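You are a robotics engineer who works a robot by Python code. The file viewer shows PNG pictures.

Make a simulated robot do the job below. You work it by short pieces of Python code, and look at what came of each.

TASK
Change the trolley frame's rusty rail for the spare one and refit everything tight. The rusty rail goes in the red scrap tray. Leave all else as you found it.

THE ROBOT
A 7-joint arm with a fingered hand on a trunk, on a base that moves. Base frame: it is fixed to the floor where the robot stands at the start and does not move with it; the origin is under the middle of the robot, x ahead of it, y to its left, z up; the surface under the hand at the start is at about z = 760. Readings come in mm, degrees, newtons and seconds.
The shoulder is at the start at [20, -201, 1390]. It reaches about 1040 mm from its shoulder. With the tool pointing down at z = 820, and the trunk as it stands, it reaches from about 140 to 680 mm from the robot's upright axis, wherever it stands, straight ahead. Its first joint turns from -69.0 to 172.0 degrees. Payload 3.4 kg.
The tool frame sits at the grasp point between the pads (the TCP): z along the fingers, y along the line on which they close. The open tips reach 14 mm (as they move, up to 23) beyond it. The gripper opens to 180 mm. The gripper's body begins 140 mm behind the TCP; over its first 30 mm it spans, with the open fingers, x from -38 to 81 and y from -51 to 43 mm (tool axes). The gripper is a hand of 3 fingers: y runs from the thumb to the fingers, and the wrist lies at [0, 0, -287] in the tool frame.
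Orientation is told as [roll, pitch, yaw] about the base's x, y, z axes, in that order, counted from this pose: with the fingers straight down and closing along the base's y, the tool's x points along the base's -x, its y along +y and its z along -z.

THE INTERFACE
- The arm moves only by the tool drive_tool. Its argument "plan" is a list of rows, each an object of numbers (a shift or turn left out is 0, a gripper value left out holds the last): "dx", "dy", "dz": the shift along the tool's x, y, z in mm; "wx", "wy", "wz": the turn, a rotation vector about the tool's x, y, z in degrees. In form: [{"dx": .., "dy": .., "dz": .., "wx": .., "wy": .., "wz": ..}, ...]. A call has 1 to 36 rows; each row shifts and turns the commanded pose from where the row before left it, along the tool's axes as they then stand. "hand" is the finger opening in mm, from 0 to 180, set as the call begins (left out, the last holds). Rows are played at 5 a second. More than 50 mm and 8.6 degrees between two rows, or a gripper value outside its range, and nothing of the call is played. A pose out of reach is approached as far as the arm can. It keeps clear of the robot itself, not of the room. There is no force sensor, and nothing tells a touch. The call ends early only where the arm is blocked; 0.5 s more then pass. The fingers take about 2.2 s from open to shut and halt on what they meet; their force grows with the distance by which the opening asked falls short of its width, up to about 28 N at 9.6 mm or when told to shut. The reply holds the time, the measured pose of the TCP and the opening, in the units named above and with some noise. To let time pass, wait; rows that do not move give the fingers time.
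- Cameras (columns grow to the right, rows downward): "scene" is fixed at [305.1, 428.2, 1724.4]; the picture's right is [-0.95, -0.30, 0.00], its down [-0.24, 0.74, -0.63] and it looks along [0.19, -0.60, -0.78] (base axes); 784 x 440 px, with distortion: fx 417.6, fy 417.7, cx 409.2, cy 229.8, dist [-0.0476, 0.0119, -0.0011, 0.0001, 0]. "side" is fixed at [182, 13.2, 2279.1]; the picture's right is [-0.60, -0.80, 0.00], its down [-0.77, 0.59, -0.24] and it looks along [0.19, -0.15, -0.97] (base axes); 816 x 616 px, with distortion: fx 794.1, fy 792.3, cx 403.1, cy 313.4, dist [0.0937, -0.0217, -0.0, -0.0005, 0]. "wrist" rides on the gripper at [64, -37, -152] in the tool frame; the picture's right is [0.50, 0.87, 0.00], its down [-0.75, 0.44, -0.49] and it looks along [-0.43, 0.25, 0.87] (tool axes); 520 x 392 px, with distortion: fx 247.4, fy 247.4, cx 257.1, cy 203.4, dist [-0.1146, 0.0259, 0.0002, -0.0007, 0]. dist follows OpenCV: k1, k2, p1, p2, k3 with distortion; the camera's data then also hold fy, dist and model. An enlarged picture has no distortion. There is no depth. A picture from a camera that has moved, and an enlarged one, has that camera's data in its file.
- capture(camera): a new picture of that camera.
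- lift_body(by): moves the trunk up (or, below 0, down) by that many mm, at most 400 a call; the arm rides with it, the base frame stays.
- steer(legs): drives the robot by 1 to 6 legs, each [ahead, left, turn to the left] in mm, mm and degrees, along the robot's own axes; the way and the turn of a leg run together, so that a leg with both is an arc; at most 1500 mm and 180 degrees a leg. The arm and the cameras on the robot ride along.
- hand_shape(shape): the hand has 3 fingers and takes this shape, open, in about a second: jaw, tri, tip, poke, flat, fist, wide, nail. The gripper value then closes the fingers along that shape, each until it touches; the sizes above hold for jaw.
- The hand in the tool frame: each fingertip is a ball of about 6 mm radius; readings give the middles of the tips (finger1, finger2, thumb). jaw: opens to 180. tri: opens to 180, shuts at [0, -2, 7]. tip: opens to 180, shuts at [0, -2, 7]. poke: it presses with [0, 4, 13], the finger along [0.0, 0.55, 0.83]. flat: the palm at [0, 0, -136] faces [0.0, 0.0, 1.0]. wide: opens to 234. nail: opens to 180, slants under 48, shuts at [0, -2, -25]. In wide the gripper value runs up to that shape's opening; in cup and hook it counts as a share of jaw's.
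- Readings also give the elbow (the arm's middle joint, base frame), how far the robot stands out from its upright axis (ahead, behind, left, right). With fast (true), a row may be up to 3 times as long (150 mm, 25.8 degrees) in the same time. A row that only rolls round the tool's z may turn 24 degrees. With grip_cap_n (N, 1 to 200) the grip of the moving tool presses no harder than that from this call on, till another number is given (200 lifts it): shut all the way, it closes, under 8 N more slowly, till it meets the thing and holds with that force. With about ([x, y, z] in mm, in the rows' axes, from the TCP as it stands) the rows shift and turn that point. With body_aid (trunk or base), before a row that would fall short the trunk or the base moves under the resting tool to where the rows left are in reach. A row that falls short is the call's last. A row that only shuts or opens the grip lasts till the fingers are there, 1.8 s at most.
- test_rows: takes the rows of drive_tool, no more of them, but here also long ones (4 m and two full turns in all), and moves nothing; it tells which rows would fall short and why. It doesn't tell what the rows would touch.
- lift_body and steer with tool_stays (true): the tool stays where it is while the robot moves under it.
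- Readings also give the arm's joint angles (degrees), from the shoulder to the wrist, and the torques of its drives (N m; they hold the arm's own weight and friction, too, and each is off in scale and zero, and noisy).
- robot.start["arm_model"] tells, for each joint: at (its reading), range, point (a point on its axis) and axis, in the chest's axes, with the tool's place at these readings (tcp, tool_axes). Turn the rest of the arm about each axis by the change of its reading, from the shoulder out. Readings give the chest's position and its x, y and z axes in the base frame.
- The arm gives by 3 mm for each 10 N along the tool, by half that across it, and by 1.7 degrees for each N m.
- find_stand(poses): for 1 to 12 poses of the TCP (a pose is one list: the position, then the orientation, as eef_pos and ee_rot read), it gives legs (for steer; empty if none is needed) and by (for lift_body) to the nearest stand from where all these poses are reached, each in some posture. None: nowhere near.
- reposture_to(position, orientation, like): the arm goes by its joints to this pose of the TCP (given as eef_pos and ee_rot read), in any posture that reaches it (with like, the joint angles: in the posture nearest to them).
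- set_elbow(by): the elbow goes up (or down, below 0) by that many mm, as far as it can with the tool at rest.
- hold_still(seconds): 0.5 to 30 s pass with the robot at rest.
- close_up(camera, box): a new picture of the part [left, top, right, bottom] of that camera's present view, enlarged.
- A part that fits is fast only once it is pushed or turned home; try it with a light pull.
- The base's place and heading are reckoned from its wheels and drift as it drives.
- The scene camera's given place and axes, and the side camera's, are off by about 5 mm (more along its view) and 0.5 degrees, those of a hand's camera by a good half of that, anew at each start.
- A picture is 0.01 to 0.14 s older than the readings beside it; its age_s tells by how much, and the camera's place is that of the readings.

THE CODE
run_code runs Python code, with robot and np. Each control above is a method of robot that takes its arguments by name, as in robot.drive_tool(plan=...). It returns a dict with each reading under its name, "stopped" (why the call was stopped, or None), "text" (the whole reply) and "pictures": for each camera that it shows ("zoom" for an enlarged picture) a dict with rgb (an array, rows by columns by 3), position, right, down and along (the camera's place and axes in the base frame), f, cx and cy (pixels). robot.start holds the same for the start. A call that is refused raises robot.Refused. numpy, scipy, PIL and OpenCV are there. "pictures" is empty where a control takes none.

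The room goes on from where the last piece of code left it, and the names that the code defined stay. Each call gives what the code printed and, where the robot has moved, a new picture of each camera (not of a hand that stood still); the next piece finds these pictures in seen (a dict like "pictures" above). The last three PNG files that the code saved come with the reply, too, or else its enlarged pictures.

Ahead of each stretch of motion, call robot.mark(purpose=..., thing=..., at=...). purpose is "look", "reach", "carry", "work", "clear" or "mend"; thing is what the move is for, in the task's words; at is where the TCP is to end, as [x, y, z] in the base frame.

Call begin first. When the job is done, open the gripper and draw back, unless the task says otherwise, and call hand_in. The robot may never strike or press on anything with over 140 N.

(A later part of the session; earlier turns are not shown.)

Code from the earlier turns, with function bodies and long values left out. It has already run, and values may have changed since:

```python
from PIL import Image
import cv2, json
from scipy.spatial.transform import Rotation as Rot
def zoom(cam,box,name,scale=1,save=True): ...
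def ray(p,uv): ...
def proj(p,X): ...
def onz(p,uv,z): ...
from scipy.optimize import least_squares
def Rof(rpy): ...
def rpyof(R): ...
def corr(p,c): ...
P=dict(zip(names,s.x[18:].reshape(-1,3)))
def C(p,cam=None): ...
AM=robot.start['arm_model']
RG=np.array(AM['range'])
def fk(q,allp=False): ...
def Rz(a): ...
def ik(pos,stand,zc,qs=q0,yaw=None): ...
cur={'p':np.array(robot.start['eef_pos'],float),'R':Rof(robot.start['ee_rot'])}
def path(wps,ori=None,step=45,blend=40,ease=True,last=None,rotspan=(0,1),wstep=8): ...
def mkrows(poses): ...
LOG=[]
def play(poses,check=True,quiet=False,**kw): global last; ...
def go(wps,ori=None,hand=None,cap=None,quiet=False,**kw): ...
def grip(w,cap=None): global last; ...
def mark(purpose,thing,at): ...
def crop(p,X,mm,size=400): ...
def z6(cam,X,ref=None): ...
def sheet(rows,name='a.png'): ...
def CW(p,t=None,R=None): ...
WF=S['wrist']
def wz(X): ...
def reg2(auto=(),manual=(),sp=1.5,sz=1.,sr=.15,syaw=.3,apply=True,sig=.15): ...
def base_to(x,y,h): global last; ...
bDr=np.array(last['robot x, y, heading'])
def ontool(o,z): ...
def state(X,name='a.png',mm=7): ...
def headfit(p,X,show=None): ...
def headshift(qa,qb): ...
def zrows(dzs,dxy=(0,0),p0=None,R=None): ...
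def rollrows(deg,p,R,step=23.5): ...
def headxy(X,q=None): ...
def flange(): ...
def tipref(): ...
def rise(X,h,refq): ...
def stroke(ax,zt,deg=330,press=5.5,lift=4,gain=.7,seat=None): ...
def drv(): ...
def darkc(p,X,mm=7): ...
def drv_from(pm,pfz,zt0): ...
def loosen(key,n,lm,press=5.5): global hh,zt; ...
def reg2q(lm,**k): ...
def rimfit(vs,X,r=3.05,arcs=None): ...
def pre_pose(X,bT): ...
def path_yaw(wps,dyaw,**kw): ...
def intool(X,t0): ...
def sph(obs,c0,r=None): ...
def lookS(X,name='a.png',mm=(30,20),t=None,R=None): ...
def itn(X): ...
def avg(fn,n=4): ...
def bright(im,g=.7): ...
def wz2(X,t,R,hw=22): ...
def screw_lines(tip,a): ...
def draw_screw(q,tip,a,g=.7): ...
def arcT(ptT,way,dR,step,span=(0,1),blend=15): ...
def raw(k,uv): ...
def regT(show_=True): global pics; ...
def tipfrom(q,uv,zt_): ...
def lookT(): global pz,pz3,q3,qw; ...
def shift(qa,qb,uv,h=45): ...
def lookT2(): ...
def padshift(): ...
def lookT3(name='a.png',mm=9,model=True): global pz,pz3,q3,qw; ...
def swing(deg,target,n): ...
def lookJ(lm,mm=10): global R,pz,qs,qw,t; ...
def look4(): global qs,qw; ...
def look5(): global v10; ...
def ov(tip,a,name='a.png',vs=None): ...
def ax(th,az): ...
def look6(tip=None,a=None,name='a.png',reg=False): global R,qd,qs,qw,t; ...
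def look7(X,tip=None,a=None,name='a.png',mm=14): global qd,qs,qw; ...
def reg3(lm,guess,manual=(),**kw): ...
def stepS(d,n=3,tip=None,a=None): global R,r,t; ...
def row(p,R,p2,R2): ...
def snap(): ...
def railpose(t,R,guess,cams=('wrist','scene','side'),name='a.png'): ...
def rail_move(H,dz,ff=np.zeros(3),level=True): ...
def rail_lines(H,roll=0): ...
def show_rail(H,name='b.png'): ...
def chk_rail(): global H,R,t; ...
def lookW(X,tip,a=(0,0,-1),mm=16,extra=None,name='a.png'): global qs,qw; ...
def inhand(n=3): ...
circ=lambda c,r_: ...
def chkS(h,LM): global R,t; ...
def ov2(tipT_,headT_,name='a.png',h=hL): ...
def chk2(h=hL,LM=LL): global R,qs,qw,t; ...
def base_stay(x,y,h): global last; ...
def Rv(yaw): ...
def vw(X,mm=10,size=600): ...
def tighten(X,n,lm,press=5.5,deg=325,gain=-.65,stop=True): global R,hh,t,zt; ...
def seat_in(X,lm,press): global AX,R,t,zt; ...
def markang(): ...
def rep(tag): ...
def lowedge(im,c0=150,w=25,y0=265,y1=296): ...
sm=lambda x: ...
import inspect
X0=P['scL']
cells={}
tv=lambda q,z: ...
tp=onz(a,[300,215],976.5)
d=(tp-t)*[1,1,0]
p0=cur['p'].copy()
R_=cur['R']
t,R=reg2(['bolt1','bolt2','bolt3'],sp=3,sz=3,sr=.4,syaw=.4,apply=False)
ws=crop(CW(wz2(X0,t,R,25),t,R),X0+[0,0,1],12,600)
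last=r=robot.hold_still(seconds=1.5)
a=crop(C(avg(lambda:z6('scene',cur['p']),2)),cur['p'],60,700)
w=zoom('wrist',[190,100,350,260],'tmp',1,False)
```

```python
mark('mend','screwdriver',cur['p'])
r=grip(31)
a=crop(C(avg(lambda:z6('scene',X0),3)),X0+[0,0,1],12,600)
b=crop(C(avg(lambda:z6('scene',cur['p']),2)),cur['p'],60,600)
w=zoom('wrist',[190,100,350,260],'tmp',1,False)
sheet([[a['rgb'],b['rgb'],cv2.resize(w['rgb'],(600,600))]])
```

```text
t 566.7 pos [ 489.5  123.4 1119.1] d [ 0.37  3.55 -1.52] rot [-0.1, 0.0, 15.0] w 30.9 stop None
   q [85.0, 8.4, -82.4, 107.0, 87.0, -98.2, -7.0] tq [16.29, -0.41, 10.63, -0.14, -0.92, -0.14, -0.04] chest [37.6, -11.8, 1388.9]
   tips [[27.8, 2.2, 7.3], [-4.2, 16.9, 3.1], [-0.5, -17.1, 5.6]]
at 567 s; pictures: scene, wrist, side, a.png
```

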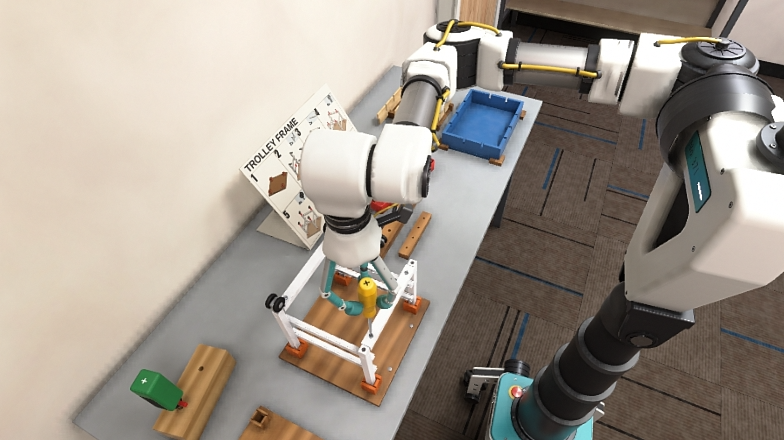

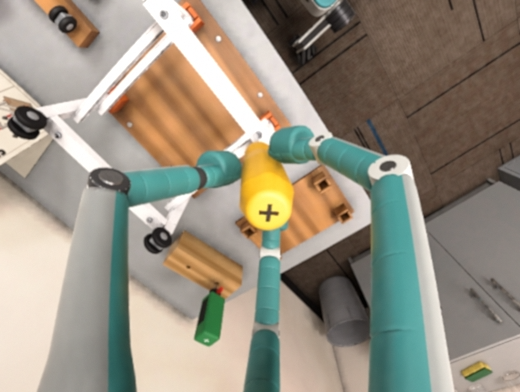

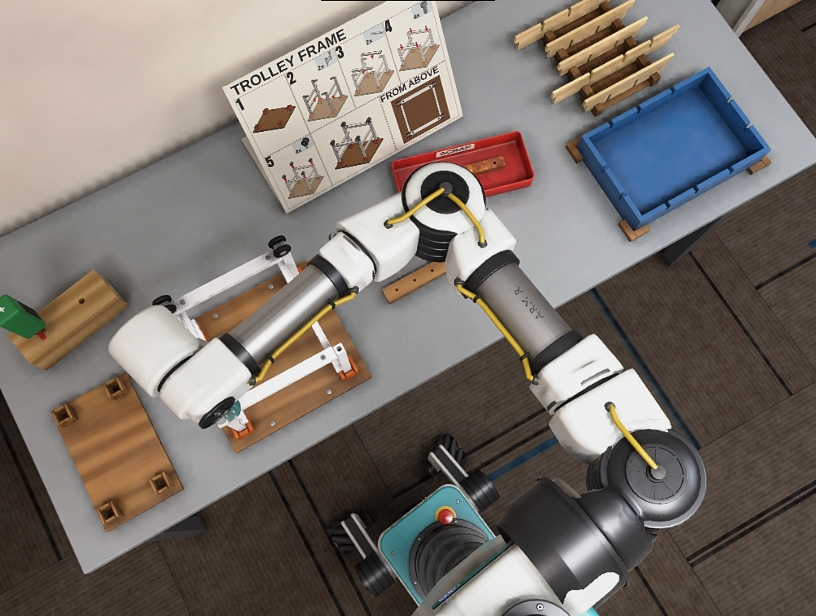

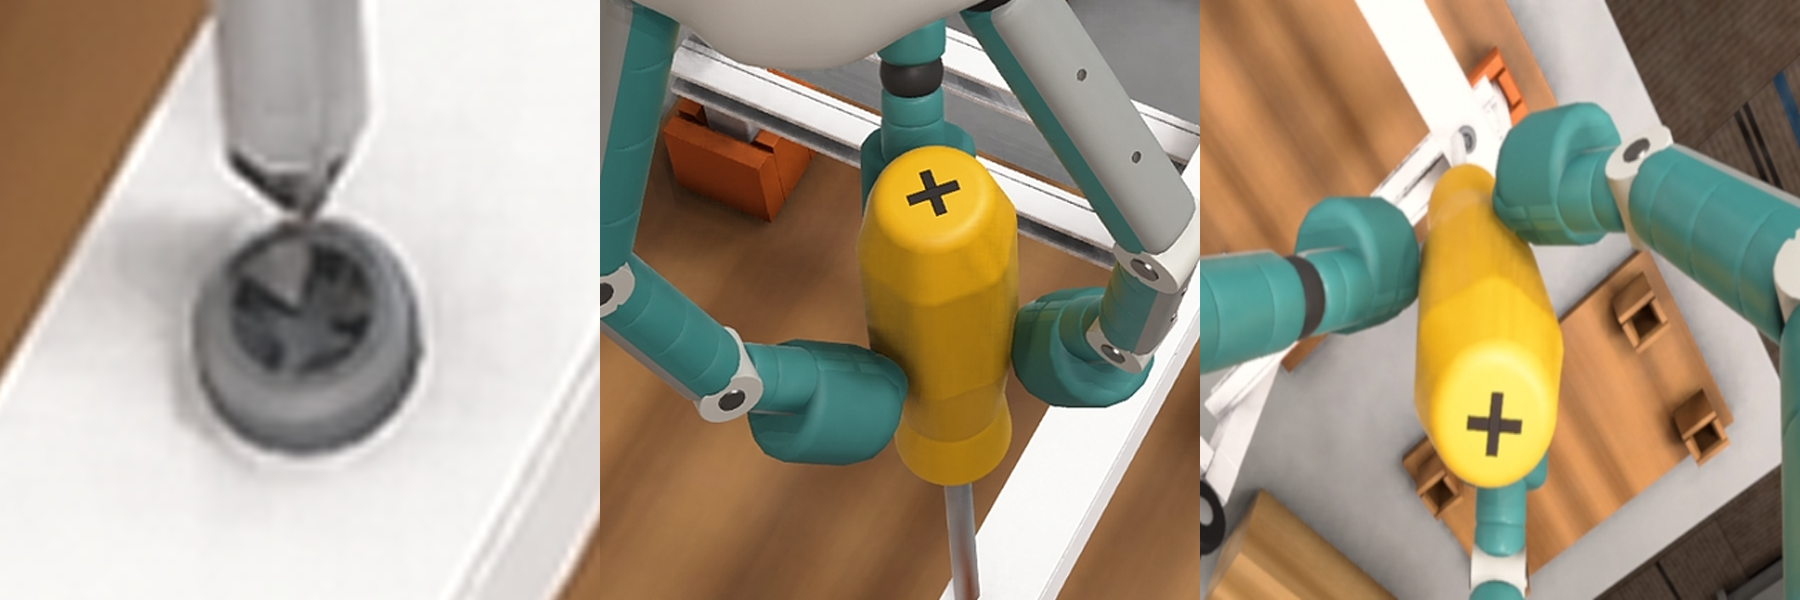

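```python
r=grip(34.2)
a=crop(C(avg(lambda:z6('scene',X0),3)),X0+[0,0,1],12,600)
b=crop(C(avg(lambda:z6('scene',cur['p']),2)),cur['p'],60,600)
w=zoom('wrist',[190,100,350,260],'tmp',1,False)
sheet([[a['rgb'],b['rgb'],cv2.resize(w['rgb'],(600,600))]])
```

```text
t 567.6 pos [ 489.6  123.4 1119.1] d [ 0.47  3.55 -1.52] rot [-0.1, 0.0, 15.0] w 34.7 stop None
   q [85.0, 8.4, -82.4, 107.0, 87.0, -98.2, -7.0] tq [15.8, -0.71, 10.33, -0.01, -1.03, -0.11, 0.0] chest [37.6, -11.8, 1388.9]
   tips [[22.4, 10.6, 6.9], [-18.2, 12.6, 6.9], [-0.6, -23.5, 7.0]]
at 570 s; pictures: scene, wrist, side, a.png
```

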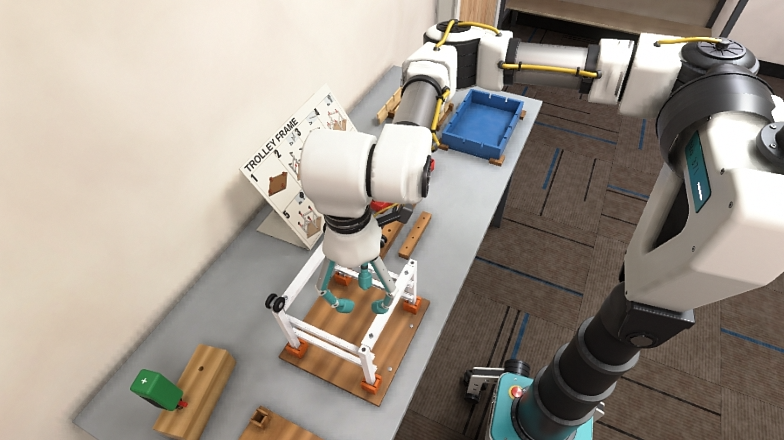

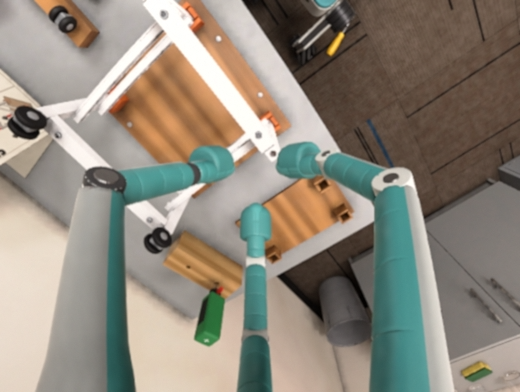

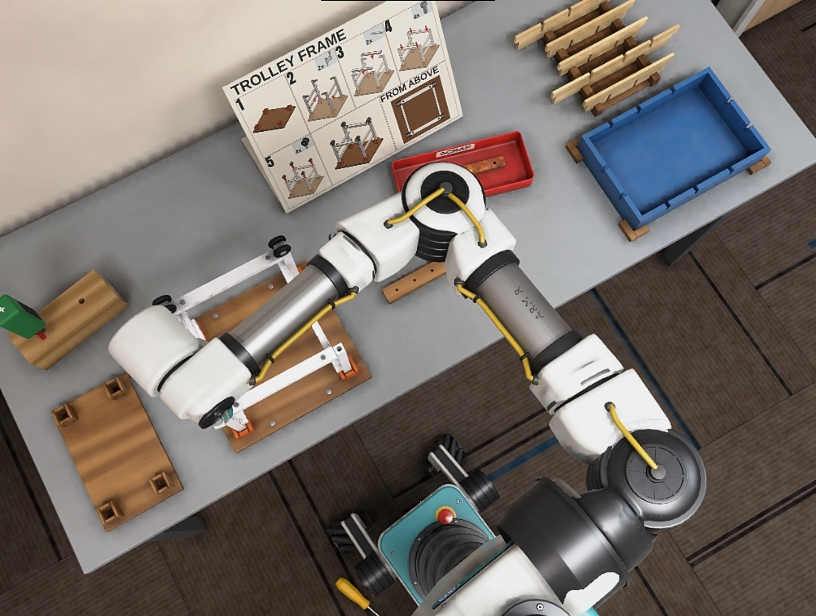

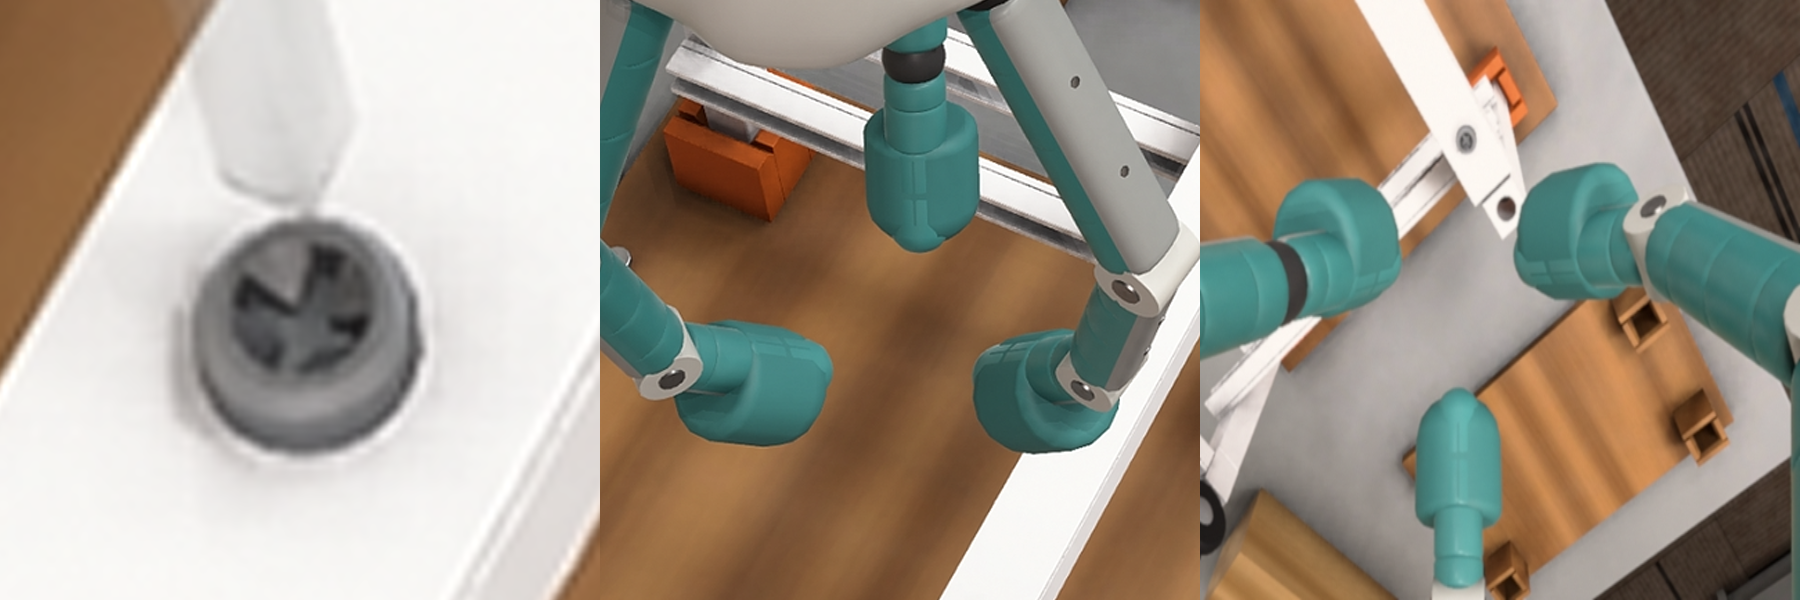

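```python
t,R=reg2(['postL','bolt1','bolt2','bolt3'],sp=3,sz=3,sr=.4,syaw=.4,apply=True)
ps_=zoom('side',[300,515,434,616],'tmp',1,False);pw_=zoom('wrist',[285,0,385,75],'tmp',1,False)
Image.fromarray(ps_['rgb']).save('a.png');Image.fromarray(pw_['rgb']).resize((1040,784),Image.BICUBIC).save('b.png')
print(ps_['rgb'].shape,pw_['rgb'].shape)
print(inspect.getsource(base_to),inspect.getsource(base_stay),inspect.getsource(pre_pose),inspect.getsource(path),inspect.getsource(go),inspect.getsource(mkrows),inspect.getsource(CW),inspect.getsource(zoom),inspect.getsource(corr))
print(robot.start['arm_model'])
```

```text
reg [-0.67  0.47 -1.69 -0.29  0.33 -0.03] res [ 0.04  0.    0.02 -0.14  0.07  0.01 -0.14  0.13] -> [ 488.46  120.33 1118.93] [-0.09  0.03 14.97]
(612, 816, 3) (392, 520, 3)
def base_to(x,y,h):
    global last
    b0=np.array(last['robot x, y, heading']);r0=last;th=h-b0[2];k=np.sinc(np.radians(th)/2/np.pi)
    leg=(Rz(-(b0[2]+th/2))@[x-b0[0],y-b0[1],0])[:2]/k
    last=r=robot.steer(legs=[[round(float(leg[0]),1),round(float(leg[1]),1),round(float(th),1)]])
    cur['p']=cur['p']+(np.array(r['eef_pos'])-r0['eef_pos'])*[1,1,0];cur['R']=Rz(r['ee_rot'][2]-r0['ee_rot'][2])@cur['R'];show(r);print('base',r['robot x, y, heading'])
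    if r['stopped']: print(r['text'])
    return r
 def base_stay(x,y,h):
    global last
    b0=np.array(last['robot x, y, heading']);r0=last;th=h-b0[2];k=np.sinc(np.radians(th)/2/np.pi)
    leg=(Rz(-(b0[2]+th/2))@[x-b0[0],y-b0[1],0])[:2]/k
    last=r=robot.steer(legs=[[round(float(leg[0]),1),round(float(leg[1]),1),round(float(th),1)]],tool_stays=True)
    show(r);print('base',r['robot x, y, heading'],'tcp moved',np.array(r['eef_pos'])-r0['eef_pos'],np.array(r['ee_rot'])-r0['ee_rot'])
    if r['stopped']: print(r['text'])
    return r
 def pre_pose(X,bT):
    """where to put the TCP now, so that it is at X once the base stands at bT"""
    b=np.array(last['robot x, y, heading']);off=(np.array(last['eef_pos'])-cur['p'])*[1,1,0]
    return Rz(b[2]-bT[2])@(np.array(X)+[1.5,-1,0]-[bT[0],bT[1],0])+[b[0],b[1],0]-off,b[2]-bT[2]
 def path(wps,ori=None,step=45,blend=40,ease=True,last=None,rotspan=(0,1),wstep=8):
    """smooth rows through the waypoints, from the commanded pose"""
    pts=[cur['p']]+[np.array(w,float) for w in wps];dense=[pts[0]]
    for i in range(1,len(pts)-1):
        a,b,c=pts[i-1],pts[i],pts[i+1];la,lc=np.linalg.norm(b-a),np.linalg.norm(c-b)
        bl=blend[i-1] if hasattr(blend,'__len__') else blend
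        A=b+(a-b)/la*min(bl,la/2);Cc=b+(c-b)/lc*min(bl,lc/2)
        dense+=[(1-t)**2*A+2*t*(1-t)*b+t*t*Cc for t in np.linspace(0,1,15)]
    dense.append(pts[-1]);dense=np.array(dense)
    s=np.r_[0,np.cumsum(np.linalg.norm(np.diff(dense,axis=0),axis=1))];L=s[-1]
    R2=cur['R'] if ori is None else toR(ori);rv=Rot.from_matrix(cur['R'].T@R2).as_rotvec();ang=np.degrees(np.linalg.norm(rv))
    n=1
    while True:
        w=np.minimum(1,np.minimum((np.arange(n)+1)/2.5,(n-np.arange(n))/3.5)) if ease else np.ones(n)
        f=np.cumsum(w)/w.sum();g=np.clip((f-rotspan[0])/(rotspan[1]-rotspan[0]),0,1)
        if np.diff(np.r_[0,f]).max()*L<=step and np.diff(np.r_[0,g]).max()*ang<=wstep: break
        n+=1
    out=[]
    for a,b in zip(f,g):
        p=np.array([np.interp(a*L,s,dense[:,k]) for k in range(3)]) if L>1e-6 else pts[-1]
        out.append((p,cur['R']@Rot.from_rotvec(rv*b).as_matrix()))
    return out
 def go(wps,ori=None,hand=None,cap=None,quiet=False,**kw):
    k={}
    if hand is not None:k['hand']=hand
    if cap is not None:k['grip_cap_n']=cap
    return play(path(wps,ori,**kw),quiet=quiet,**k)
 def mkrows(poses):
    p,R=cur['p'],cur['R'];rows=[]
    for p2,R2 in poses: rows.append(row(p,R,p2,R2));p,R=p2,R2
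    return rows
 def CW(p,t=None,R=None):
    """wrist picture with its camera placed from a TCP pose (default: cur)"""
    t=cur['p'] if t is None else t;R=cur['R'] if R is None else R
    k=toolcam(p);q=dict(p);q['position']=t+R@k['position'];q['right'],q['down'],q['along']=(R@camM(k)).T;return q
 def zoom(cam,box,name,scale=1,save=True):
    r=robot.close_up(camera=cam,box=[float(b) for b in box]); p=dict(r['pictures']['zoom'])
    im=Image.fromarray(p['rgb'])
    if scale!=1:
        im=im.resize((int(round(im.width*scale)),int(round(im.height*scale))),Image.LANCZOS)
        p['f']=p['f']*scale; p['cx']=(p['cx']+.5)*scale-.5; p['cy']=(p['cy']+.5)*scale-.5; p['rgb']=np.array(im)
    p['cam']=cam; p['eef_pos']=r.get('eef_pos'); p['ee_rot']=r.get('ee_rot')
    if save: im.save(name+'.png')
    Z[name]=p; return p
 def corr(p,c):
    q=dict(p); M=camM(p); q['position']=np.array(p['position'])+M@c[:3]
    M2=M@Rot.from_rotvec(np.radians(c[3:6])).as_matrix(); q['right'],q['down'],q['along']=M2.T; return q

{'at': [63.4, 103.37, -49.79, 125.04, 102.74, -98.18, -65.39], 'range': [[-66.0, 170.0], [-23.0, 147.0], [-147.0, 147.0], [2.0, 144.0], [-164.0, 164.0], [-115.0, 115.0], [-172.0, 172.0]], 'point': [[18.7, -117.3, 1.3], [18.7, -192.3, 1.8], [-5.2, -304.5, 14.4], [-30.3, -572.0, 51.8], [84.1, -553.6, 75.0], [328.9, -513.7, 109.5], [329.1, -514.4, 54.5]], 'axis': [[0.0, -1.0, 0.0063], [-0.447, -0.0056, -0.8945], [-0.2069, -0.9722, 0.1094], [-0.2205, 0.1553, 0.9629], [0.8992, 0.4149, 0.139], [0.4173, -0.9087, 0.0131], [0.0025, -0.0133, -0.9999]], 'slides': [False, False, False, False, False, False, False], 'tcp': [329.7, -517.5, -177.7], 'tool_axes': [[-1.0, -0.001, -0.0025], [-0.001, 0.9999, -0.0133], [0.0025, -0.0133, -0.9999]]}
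at 570 s; pictures: a.png, b.png
```

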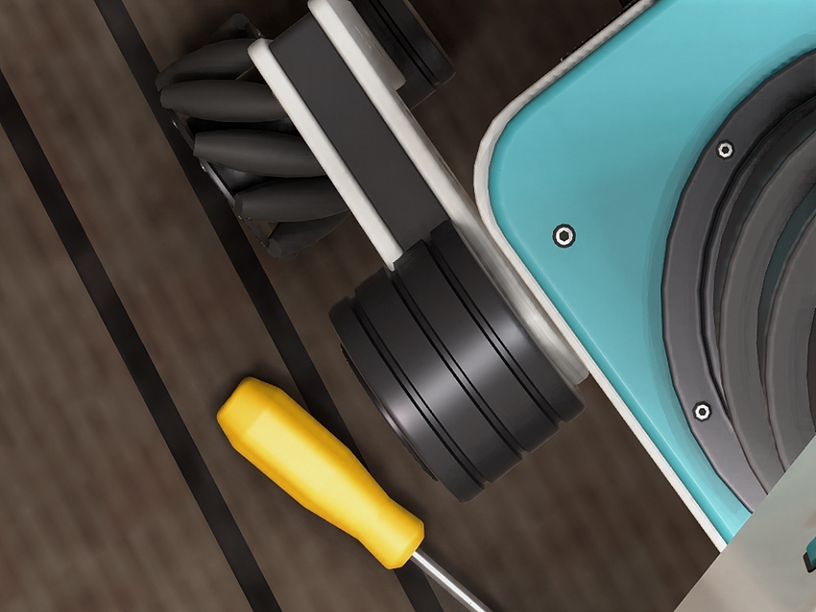

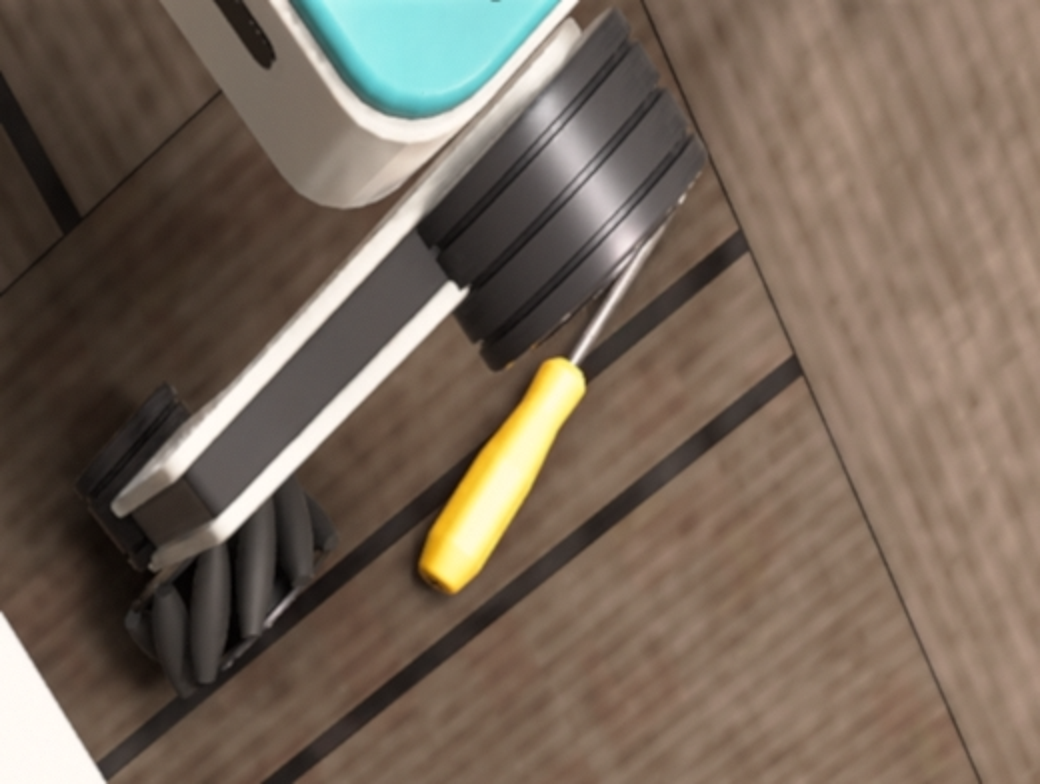

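```python
qs_=C(ps_,'side');qw_=CW(pw_,t,R)
def tri2(obs):
    A=np.zeros((3,3));b=np.zeros(3);L=[]
    for q,uv in obs:
        o,d=ray(q,uv);d=d/np.linalg.norm(d);M=np.eye(3)-np.outer(d,d);A+=M;b+=M@o;L.append((o,M))
    X=np.linalg.solve(A,b);return X,[round(float(np.linalg.norm(M@(X-o))),1) for o,M in L]
print('butt',tri2([(qs_,(233,397)),(qw_,(437/2,579/2))]),onz(qs_,(233,397),14),onz(qw_,(437/2,579/2),14))
print('neck',tri2([(qs_,(412,552)),(qw_,(570/2,366/2))]),onz(qs_,(412,552),13),onz(qw_,(570/2,366/2),13))
print('shaft',onz(qs_,(483,610),12),onz(qw_,(660/2,228/2),12))
print('wheel',tri2([(qs_,(190,140)),(qw_,(225/2,665/2))]),onz(qs_,(160,85),60),onz(qs_,(275,255),60),onz(qs_,(330,305),150),onz(qs_,(465,500),150))
print(last['robot x, y, heading'],last['stands out'])
for k in ('scene','side'):
    q=C(robot.capture(camera=k)['pictures'][k],k);Image.fromarray(q['rgb']).save(k+'.png')
    if k=='side':
        for uv in[(85,573),(816,172),(0,380)]: print('table edge',onz(q,uv,762.6))
        for uv in[(195,535),(690,255),(660,265)]: print('leg',onz(q,uv,0))
```

```text
butt (array([154.52, 250.27,  15.04]), [0.5, 0.5]) [154.41 249.87  14.  ] [154.36 250.92  14.  ]
neck (array([ 54.73, 225.41,  13.43]), [0.1, 0.1]) [ 54.71 225.5   13.  ] [ 54.59 225.41  13.  ]
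shaft [ 16.65 215.13  12.  ] [ -7.37 211.27  12.  ]
wheel (array([254.66, 202.49,  11.27]), [1.4, 1.4]) [279.67 193.9   60.  ] [191.43 195.87  60.  ] [160.99 181.97 150.  ] [ 65.33 183.14 150.  ]
[31.6, -9.3, 0.1] [513.0, 279.0, 247.0, 293.0]
table edge [448.23 517.77 762.6 ]
table edge [  219.51 -1058.91   762.6 ]
table edge [841.95 462.1  762.6 ]
leg [486.66 491.14   0.  ]
leg [  268.43 -1128.12     0.  ]
leg [  298.23 -1037.63     0.  ]
at 570 s; pictures: scene.png, side.png
```

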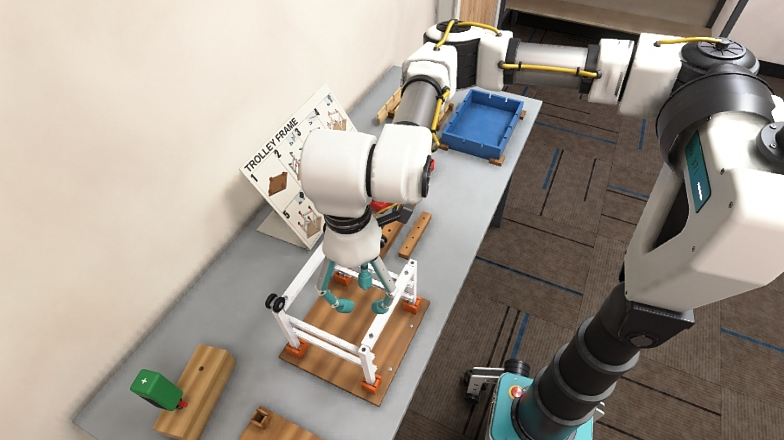

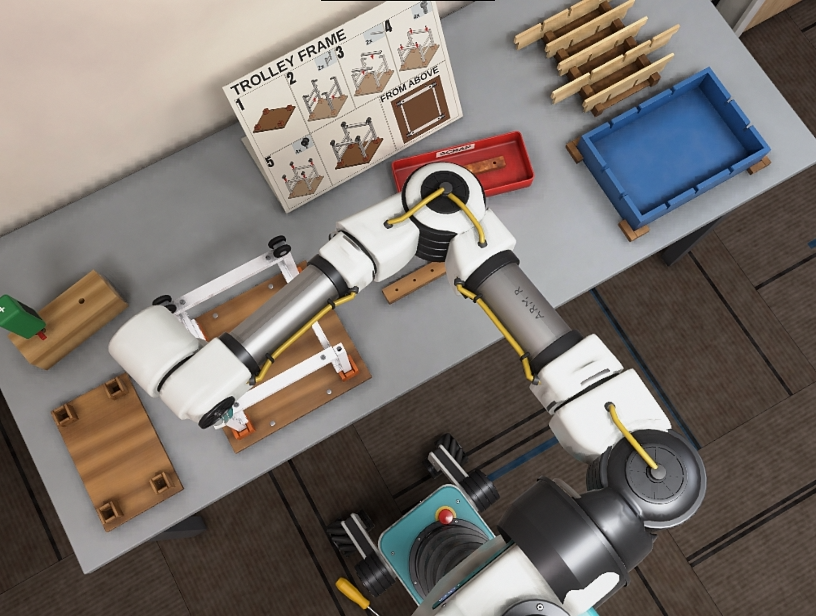

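```python
BUTT=np.array([154.5,250.3,14.5]);NECK=np.array([54.7,225.4,13.4]);aD=(BUTT-NECK);aD[2]=0;aD/=np.linalg.norm(aD);print(aD,np.degrees(np.arctan2(aD[1],aD[0])))
G=BUTT-aD*40
for poses in ([[G[0],G[1],20,0,0,-166]],[[G[0],G[1],20,0,0,-166],[G[0],G[1],200,0,0,-166]],[[-600,300,20,0,0,-166]],[[900,-200,20,0,0,-166]]):
    try: r=robot.find_stand(poses=[[float(v) for v in p] for p in poses]);print(r['text'])
    except Exception as e: print(e)
q165=CW(WF,np.array([486,122,1128.]),Rof([0,0,165.1]))
def onz_d(q,uv,z):
    return onz(q,uv,z)
print({k:v for k,v in WF.items() if k!='rgb'})
for n,uv in dict(wallL=(100,335),wallM=(180,338),wallR=(440,385),chair=(340,345),chair2=(320,375),box=(62,275),box2=(55,300),cab=(15,215)).items(): print(n,onz(q165,uv,0))
qn=CW(robot.capture(camera='wrist')['pictures']['wrist']|{'cam':'wrist'}) if False else CW(WF)
for n,uv in dict(bin=(335,283),cab1=(365,280),cab2=(520,205),wall=(290,262)).items(): print(n,onz(qn,uv,0))
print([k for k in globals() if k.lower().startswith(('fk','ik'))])
```

```text
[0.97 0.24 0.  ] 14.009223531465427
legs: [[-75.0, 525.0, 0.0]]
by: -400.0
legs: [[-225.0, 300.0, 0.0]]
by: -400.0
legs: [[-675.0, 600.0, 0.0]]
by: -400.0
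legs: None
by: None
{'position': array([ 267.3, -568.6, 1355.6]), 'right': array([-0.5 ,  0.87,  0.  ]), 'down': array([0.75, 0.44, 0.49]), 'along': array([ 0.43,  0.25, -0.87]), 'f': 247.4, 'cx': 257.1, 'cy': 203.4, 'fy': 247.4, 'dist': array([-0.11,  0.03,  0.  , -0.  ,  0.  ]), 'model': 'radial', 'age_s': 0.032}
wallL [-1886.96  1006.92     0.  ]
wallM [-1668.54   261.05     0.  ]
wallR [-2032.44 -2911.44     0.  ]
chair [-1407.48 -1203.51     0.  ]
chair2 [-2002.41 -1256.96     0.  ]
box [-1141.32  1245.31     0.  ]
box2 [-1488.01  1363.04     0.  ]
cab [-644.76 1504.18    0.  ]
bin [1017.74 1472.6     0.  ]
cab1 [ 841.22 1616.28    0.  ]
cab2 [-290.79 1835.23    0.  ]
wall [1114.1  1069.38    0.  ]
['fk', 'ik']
at 570 s; pictures: scene, wrist, side
```

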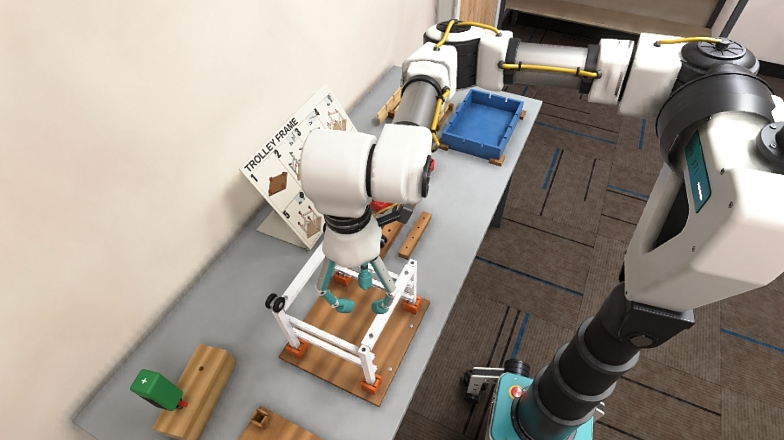

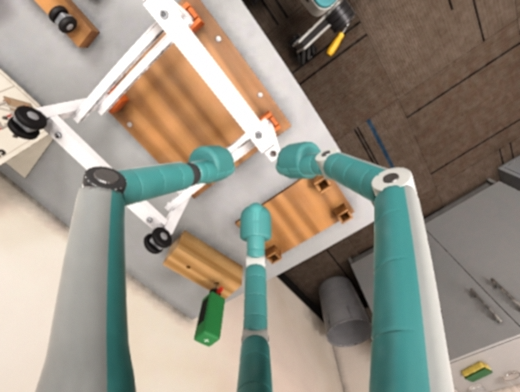

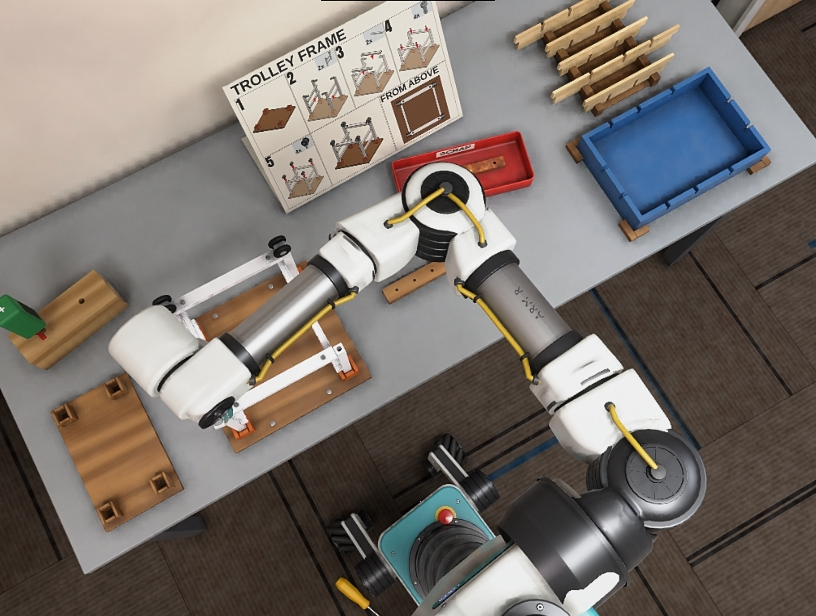

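```python
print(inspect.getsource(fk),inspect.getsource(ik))
for i in cells:
    if 'lift_body' in cells[i] or 'reposture' in cells[i] or 'set_elbow' in cells[i]: print('#####',i);print(cells[i][:700])
print(sorted({(round(l['chest position'][2],-1),) for l in LOG}), robot.start['chest position'],robot.start['trunk travel left (down, up)'])
# map the floor region that needs no base move at trunk -400
b=np.array(last['robot x, y, heading'])
for y in(0,-100,-200,-300,-400):
    o=[]
    for x in(200,260,320,380,440,500):
        r=robot.find_stand(poses=[[b[0]+x,b[1]+y,18.,0,0,160.],[b[0]+x,b[1]+y,150.,0,0,160.]]);o.append((r['legs'],r['by']))
    print(y,o)
```

```text
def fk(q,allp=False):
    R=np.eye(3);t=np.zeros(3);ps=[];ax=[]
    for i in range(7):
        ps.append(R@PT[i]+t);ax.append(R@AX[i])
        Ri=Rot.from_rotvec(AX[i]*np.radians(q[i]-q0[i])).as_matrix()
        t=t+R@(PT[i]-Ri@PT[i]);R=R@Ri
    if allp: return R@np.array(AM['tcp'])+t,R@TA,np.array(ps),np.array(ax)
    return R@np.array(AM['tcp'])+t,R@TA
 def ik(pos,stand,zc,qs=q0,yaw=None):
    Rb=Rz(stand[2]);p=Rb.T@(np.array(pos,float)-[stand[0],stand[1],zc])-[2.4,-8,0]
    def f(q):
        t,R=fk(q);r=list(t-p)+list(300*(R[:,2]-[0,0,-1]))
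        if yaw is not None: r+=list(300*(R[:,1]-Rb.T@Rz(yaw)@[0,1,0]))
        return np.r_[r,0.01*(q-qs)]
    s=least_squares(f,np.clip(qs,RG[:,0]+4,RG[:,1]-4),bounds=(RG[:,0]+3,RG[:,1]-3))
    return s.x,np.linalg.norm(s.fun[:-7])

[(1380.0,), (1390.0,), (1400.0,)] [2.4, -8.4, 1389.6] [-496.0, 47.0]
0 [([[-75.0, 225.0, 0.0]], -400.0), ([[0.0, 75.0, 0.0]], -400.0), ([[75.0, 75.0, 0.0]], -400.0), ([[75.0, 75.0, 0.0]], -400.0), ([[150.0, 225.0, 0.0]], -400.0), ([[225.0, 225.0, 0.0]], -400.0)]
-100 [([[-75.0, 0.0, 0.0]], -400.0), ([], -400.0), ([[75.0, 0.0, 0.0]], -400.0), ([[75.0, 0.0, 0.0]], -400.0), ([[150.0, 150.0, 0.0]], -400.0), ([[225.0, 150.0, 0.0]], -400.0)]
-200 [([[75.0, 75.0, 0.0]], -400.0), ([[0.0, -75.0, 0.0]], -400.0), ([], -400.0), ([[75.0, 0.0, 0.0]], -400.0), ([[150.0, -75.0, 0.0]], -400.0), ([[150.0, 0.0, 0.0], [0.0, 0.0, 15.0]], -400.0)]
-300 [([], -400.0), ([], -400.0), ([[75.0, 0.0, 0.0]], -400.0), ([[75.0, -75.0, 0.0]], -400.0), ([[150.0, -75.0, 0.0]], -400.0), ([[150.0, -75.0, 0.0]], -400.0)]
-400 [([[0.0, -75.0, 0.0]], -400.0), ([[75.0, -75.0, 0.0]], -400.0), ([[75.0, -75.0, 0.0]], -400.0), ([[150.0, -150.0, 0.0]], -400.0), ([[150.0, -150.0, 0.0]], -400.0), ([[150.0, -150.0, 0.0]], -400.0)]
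at 570 s; pictures: scene, wrist, side
```

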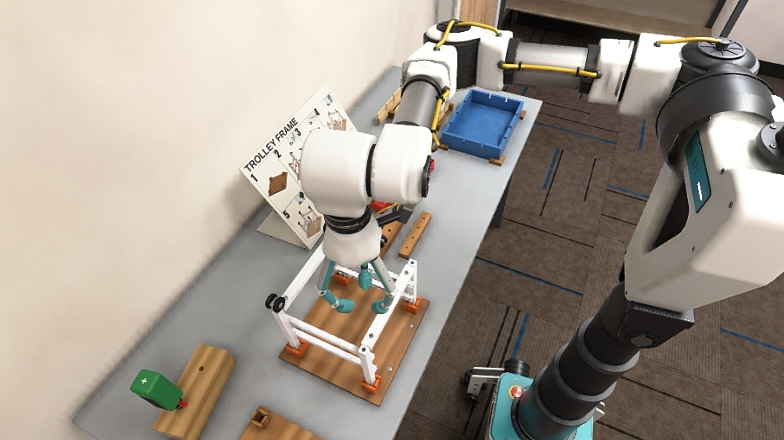

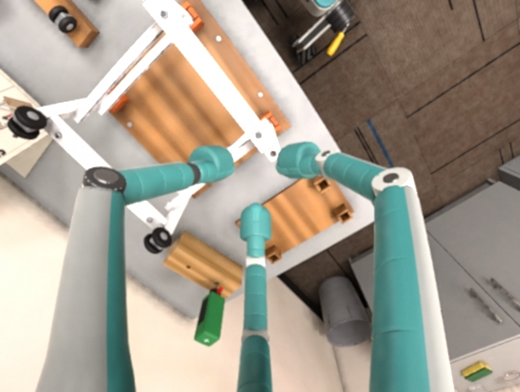

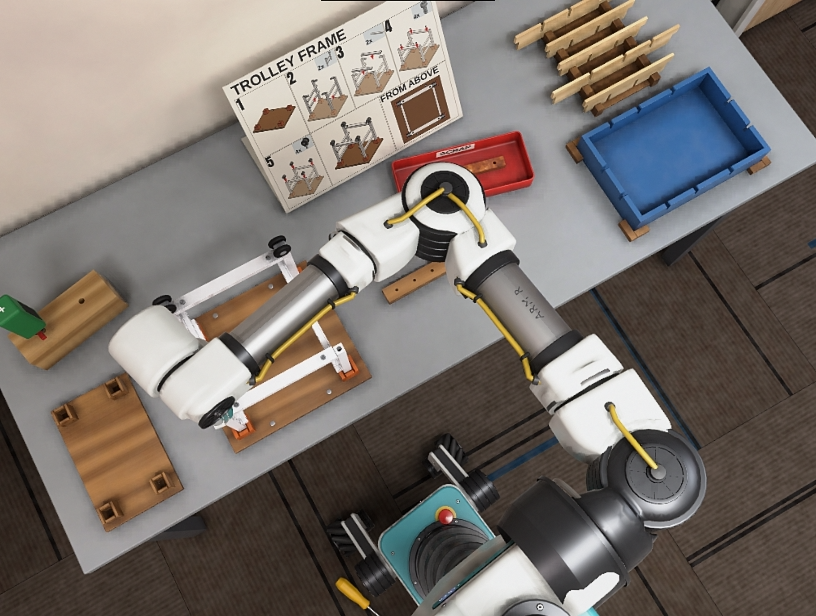

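```python
TIPF=BUTT-aD*192
def clear(b):
    Q=np.array([BUTT+(TIPF-BUTT)*s for s in np.linspace(0,1,20)])[:,:2];L=(Q-b[:2])@Rz(b[2])[:2,:2];d=np.linalg.norm(np.maximum(np.abs(L-[-12,0])-[268,216],0),axis=1)-np.where(np.linspace(0,1,20)<.55,14,3);return d.min()
def legto(b0,b1):
    th=b1[2]-b0[2];k=np.sinc(np.radians(th)/2/np.pi);return np.r_[(Rz(-(b0[2]+th/2))@[b1[0]-b0[0],b1[1]-b0[1],0])[:2]/k,th]
def sim(b0,leg,n=20):
    out=[]
    for s in np.linspace(0,1,n+1)[1:]:
        th=leg[2]*s;k=np.sinc(np.radians(th)/2/np.pi);out.append(np.r_[b0[:2]+(Rz(b0[2]+th/2)@[leg[0]*s*k,leg[1]*s*k,0])[:2],b0[2]+th])
    return out
b0=np.array([29.5,-12.5,0.1])
for h,mid in((45,(-380,-90,10)),(40,(-380,-90,10)),(50,(-350,-110,15)),(55,(-330,-130,20))):
    bF=np.r_[G[:2]-(Rz(h)@[420,-170,0])[:2],h];mid=np.array(mid,float)
    print(h,bF,[round(clear(b)) for b in sim(b0,legto(b0,mid),10)+sim(mid,legto(mid,bF),10)])
h=50;bF=np.r_[G[:2]-(Rz(h)@[420,-170,0])[:2],h]
q=np.array(last['joint angles']);q[6]=120
for z in(1100,900,700,600,510):
    q,e=ik([G[0],G[1],z],bF,1389.6,q,yaw=-166);_,_,pp,_=fk(q,True);print(z,q.round(0),round(e,1),(Rz(h)@pp[3]+[bF[0],bF[1],1389.6]).round(0))
```

```text
45 [-301.5    63.84   45.  ] [2, 6, 9, 12, 13, 14, 14, 47, 91, 136, 134, 130, 125, 117, 107, 96, 82, 67, 50, 31]
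40 [-315.32  100.87   40.  ] [2, 6, 9, 12, 13, 14, 14, 47, 91, 136, 132, 127, 120, 112, 102, 89, 76, 60, 43, 24]
50 [-284.51   28.15   50.  ] [3, 8, 11, 13, 13, 14, 13, 42, 85, 130, 129, 126, 122, 115, 107, 97, 85, 71, 55, 38]
55 [-264.47   -5.92   55.  ] [4, 9, 13, 13, 10, 14, 11, 46, 90, 135, 134, 132, 127, 121, 113, 103, 91, 78, 63, 46]
Traceback (most recent call last):
  File "code286", line 18, in <module>
    q,e=ik([G[0],G[1],z],bF,1389.6,q,yaw=-166);_,_,pp,_=fk(q,True);print(z,q.round(0),round(e,1),(Rz(h)@pp[3]+[bF[0],bF[1],1389.6]).round(0))
        ~~^^^^^^^^^^^^^^^^^^^^^^^^^^^^^^^^^^^^
  File "code11", line 20, in ik
    s=least_squares(f,np.clip(qs,RG[:,0]+4,RG[:,1]-4),bounds=(RG[:,0]+3,RG[:,1]-3))
  File "code11", line 17, in f
    t,R=fk(q);r=list(t-p)+list(300*(R[:,2]-[0,0,-1]))
        ~~^^^
  File "code11", line 8, in fk
    ps.append(R@PT[i]+t);ax.append(R@AX[i])
                                   ~^~~~~~
ValueError: matmul: Input operand 1 does not have enough dimensions (has 0, gufunc core with signature (n?,k),(k,m?)->(n?,m?) requires 1)
at 570 s; pictures: none, as the robot has not moved
```

```python
AXJ=np.array(AM['axis'],float);AXJ/=np.linalg.norm(AXJ,axis=1)[:,None]
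exec(inspect.getsource(fk).replace('AX[','AXJ['))
def ikR(pos,Rw,stand,zc,qs):
    Rb=Rz(stand[2]);p=Rb.T@(np.array(pos,float)-[stand[0],stand[1],zc])-[2.4,-4,0];Rt=Rb.T@Rw
    def f(q):
        t_,R_=fk(q);return np.r_[t_-p,300*(R_-Rt).ravel(),0.03*(q-qs)]
    s=least_squares(f,np.clip(qs,RG[:,0]+4,RG[:,1]-4),bounds=(RG[:,0]+3,RG[:,1]-3));pp=fk(s.x,True)[2]
    return s.x,np.linalg.norm(s.fun[:-7]),(pp+[2.4,-4,0])@Rb.T+[stand[0],stand[1],zc]
h=55;bF=np.r_[G[:2]-(Rz(h)@[430,-170,0])[:2],h]
for way in([(-30,-90,0),(-330,-130,5),bF],[(-10,-80,0),(-300,-150,10),bF]):
    b=b0;o=[]
    for m in way: m=np.array(m,float);o+=[round(clear(x)) for x in sim(b,legto(b,m),8)];b=m
    print(bF,o)
q=np.array(last['joint angles']);q[6]=120
for z in(1100,900,700,600,510):
    q,e,pp=ikR([G[0],G[1],z],Rof([0,0,-166]),bF,1389.6,q);print(z,q.round(0),round(e,1),pp[3].round(0))
print(P['gtop'],P['yhole'],P['blkc'],P['blkc2'],P['blkc3'],bDr)
```

```text
[-270.2   -14.11   55.  ] [7, 17, 26, 36, 46, 55, 65, 75, 78, 81, 83, 85, 86, 87, 92, 112, 95, 96, 102, 103, 99, 90, 76, 56]
[-270.2   -14.11   55.  ] [6, 14, 23, 31, 40, 48, 56, 65, 70, 75, 79, 81, 83, 84, 88, 108, 91, 92, 97, 98, 95, 86, 74, 56]
Traceback (most recent call last):
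  File "code287", line 16, in <module>
    q,e,pp=ikR([G[0],G[1],z],Rof([0,0,-166]),bF,1389.6,q);print(z,q.round(0),round(e,1),pp[3].round(0))
           ~~~^^^^^^^^^^^^^^^^^^^^^^^^^^^^^^^^^^^^^^^^^^^
  File "code287", line 7, in ikR
    s=least_squares(f,np.clip(qs,RG[:,0]+4,RG[:,1]-4),bounds=(RG[:,0]+3,RG[:,1]-3));pp=fk(s.x,True)[2]
  File "code287", line 6, in f
    t_,R_=fk(q);return np.r_[t_-p,300*(R_-Rt).ravel(),0.03*(q-qs)]
          ~~^^^
KeyError: 0
at 570 s; pictures: none, as the robot has not moved
```

```python
AM=robot.start['arm_model'];_PT=np.array(AM['point'],float);_AX=np.array(AM['axis'],float);_AX/=np.linalg.norm(_AX,axis=1)[:,None];_Q0=np.array(AM['at'],float);_RG=np.array(AM['range'],float);_TA=np.array(AM['tool_axes'],float).T
def fk(q,allp=False):
    R_=np.eye(3);t_=np.zeros(3);ps=[]
    for i in range(7):
        ps.append(R_@_PT[i]+t_);Ri=Rot.from_rotvec(_AX[i]*np.radians(q[i]-_Q0[i])).as_matrix();t_=t_+R_@(_PT[i]-Ri@_PT[i]);R_=R_@Ri
    o=(R_@np.array(AM['tcp'])+t_,R_@_TA);return o+(np.array(ps),) if allp else o
def ikR(pos,Rw,stand,zc,qs):
    Rb=Rz(stand[2]);p=Rb.T@(np.array(pos,float)-[stand[0],stand[1],zc])-[2.4,-4,0];Rt=Rb.T@Rw
    def f(q):
        t_,R_=fk(q);return np.r_[t_-p,300*(R_-Rt).ravel(),0.05*(q-qs)]
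    s=least_squares(f,np.clip(qs,_RG[:,0]+4,_RG[:,1]-4),bounds=(_RG[:,0]+3,_RG[:,1]-3));pp=fk(s.x,True)[2]
    return s.x,np.linalg.norm(s.fun[:-7]),(pp+[2.4,-4,0])@Rb.T+[stand[0],stand[1],zc]
q=np.array(last['joint angles']);print(fk(q)[0]+last['chest position'],last['eef_pos'],rpyof(fk(q)[1]))
q[6]=120
for z in(1100,900,700,600,510):
    q,e,pp=ikR([G[0],G[1],z],Rof([0,0,-166]),bF,1389.6,q);print(z,q.round(0),round(e,1),pp[3].round(0))
print(P['gtop'],P['yhole'],P['blkc'],P['blkc2'],P['blkc3'],bDr)
def Rh(az,pitch=0):
    z=np.array([np.cos(np.radians(az)),np.sin(np.radians(az)),0]);x=np.array([0,0,1.]);return np.c_[x,np.cross(z,x),z]
for st in(bDr,(100,180,10),(130,260,0),(100,300,0),(60,200,20)):
  for az in(-10,10,25):
    q=np.array([70,40,-70,110,80,-60,110.]);o=[]
    for z in(1000,918):
        q,e,pp=ikR([852,250,z],Rh(az),st,1389.6,q)
    print(st,az,q.round(0),round(e,1),'elbow',pp[3].round(0),'wrist',pp[5].round(0))
```

```text
[ 490.    131.01 1120.57] [489.6, 123.4, 1119.1] [-0.58 -0.17 15.05]
1100 [ 133.   34. -144.  112.  131.  -58.  169.] 116.0 [ 212.  -12. 1601.]
900 [ 104.   33. -144.  100.  117.  -43.  169.] 131.8 [ 249.   50. 1450.]
700 [  76.   20. -144.   74.  113.  -30.  169.] 106.3 [ 199.  109. 1277.]
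600 [  60.   12. -144.   55.  113.  -27.  169.] 74.0 [ 135.  116. 1181.]
510 [  45.    3. -144.   33.  112.  -25.  169.] 26.0 [  54.   98. 1103.]
[843.69 334.6  988.72] [852.04 250.66 832.73] [890.9  201.19 832.79] [821.68 195.79 832.81] [875.07 390.42 832.77] [145.1 128.   25.1]
[145.1 128.   25.1] -10 [  6. -13.  -8.  79. -90. -42. 169.] 110.0 elbow [ 271.   69. 1022.] wrist [ 568.  267. 1033.]
[145.1 128.   25.1] 10 [  0. -12.   2.  83. -90. -12. 169.] 81.7 elbow [ 246.   43. 1014.] wrist [ 574.  182. 1007.]
[145.1 128.   25.1] 25 [ 0. -7. -2. 85. 21.  5. 62.] 0.0 elbow [ 257.   16. 1010.] wrist [592. 129. 918.]
(100, 180, 10) -10 [ 11. -15. -12.  71. -90. -33. 169.] 111.6 elbow [ 235.  113. 1034.] wrist [ 559.  263. 1034.]
(100, 180, 10) 10 [  8. -12.  -3.  73. -90.  -5. 169.] 82.0 elbow [ 223.   85. 1023.] wrist [ 566.  180. 1007.]
(100, 180, 10) 25 [ 11.  -1. -19.  72.  27.   8.  67.] 0.0 elbow [ 258.   21. 1021.] wrist [592. 129. 918.]
(130, 260, 0) -10 [  6. -15. -15.  75. -90. -26. 169.] 99.6 elbow [ 220.  166. 1026.] wrist [ 562.  271. 1024.]
(130, 260, 0) 10 [  6. -16. -10.  72.  10.   9.  67.] 0.0 elbow [ 224.  170. 1027.] wrist [569. 200. 918.]
(130, 260, 0) 25 [ 12.   7. -31.  76.  33.   9.  70.] 0.0 elbow [ 255.   29. 1021.] wrist [592. 129. 918.]
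(100, 300, 0) -10 [  9. -14.  -9.  72. -90. -20. 169.] 97.2 elbow [ 210.  200. 1028.] wrist [ 559.  273. 1022.]
(100, 300, 0) 10 [ 10.  -9. -11.  71.  23.   8.  61.] 0.0 elbow [ 221.  170. 1024.] wrist [569. 200. 918.]
(100, 300, 0) 25 [ 17.  13. -36.  71.  38.  12.  73.] 0.0 elbow [ 259.   33. 1038.] wrist [592. 129. 918.]
(60, 200, 20) -10 [ 13. -12.   2.  72. -90. -30. 169.] 106.7 elbow [ 227.  137. 1031.] wrist [ 559.  266. 1030.]
(60, 200, 20) 10 [ 10. -10.  11.  73. -90.  -1. 169.] 78.5 elbow [ 217.  110. 1022.] wrist [ 566.  182. 1003.]
(60, 200, 20) 25 [ 11.   6. -10.  72.  29.   8.  69.] 0.0 elbow [ 256.   25. 1021.] wrist [592. 129. 918.]
at 570 s; pictures: none, as the robot has not moved
```

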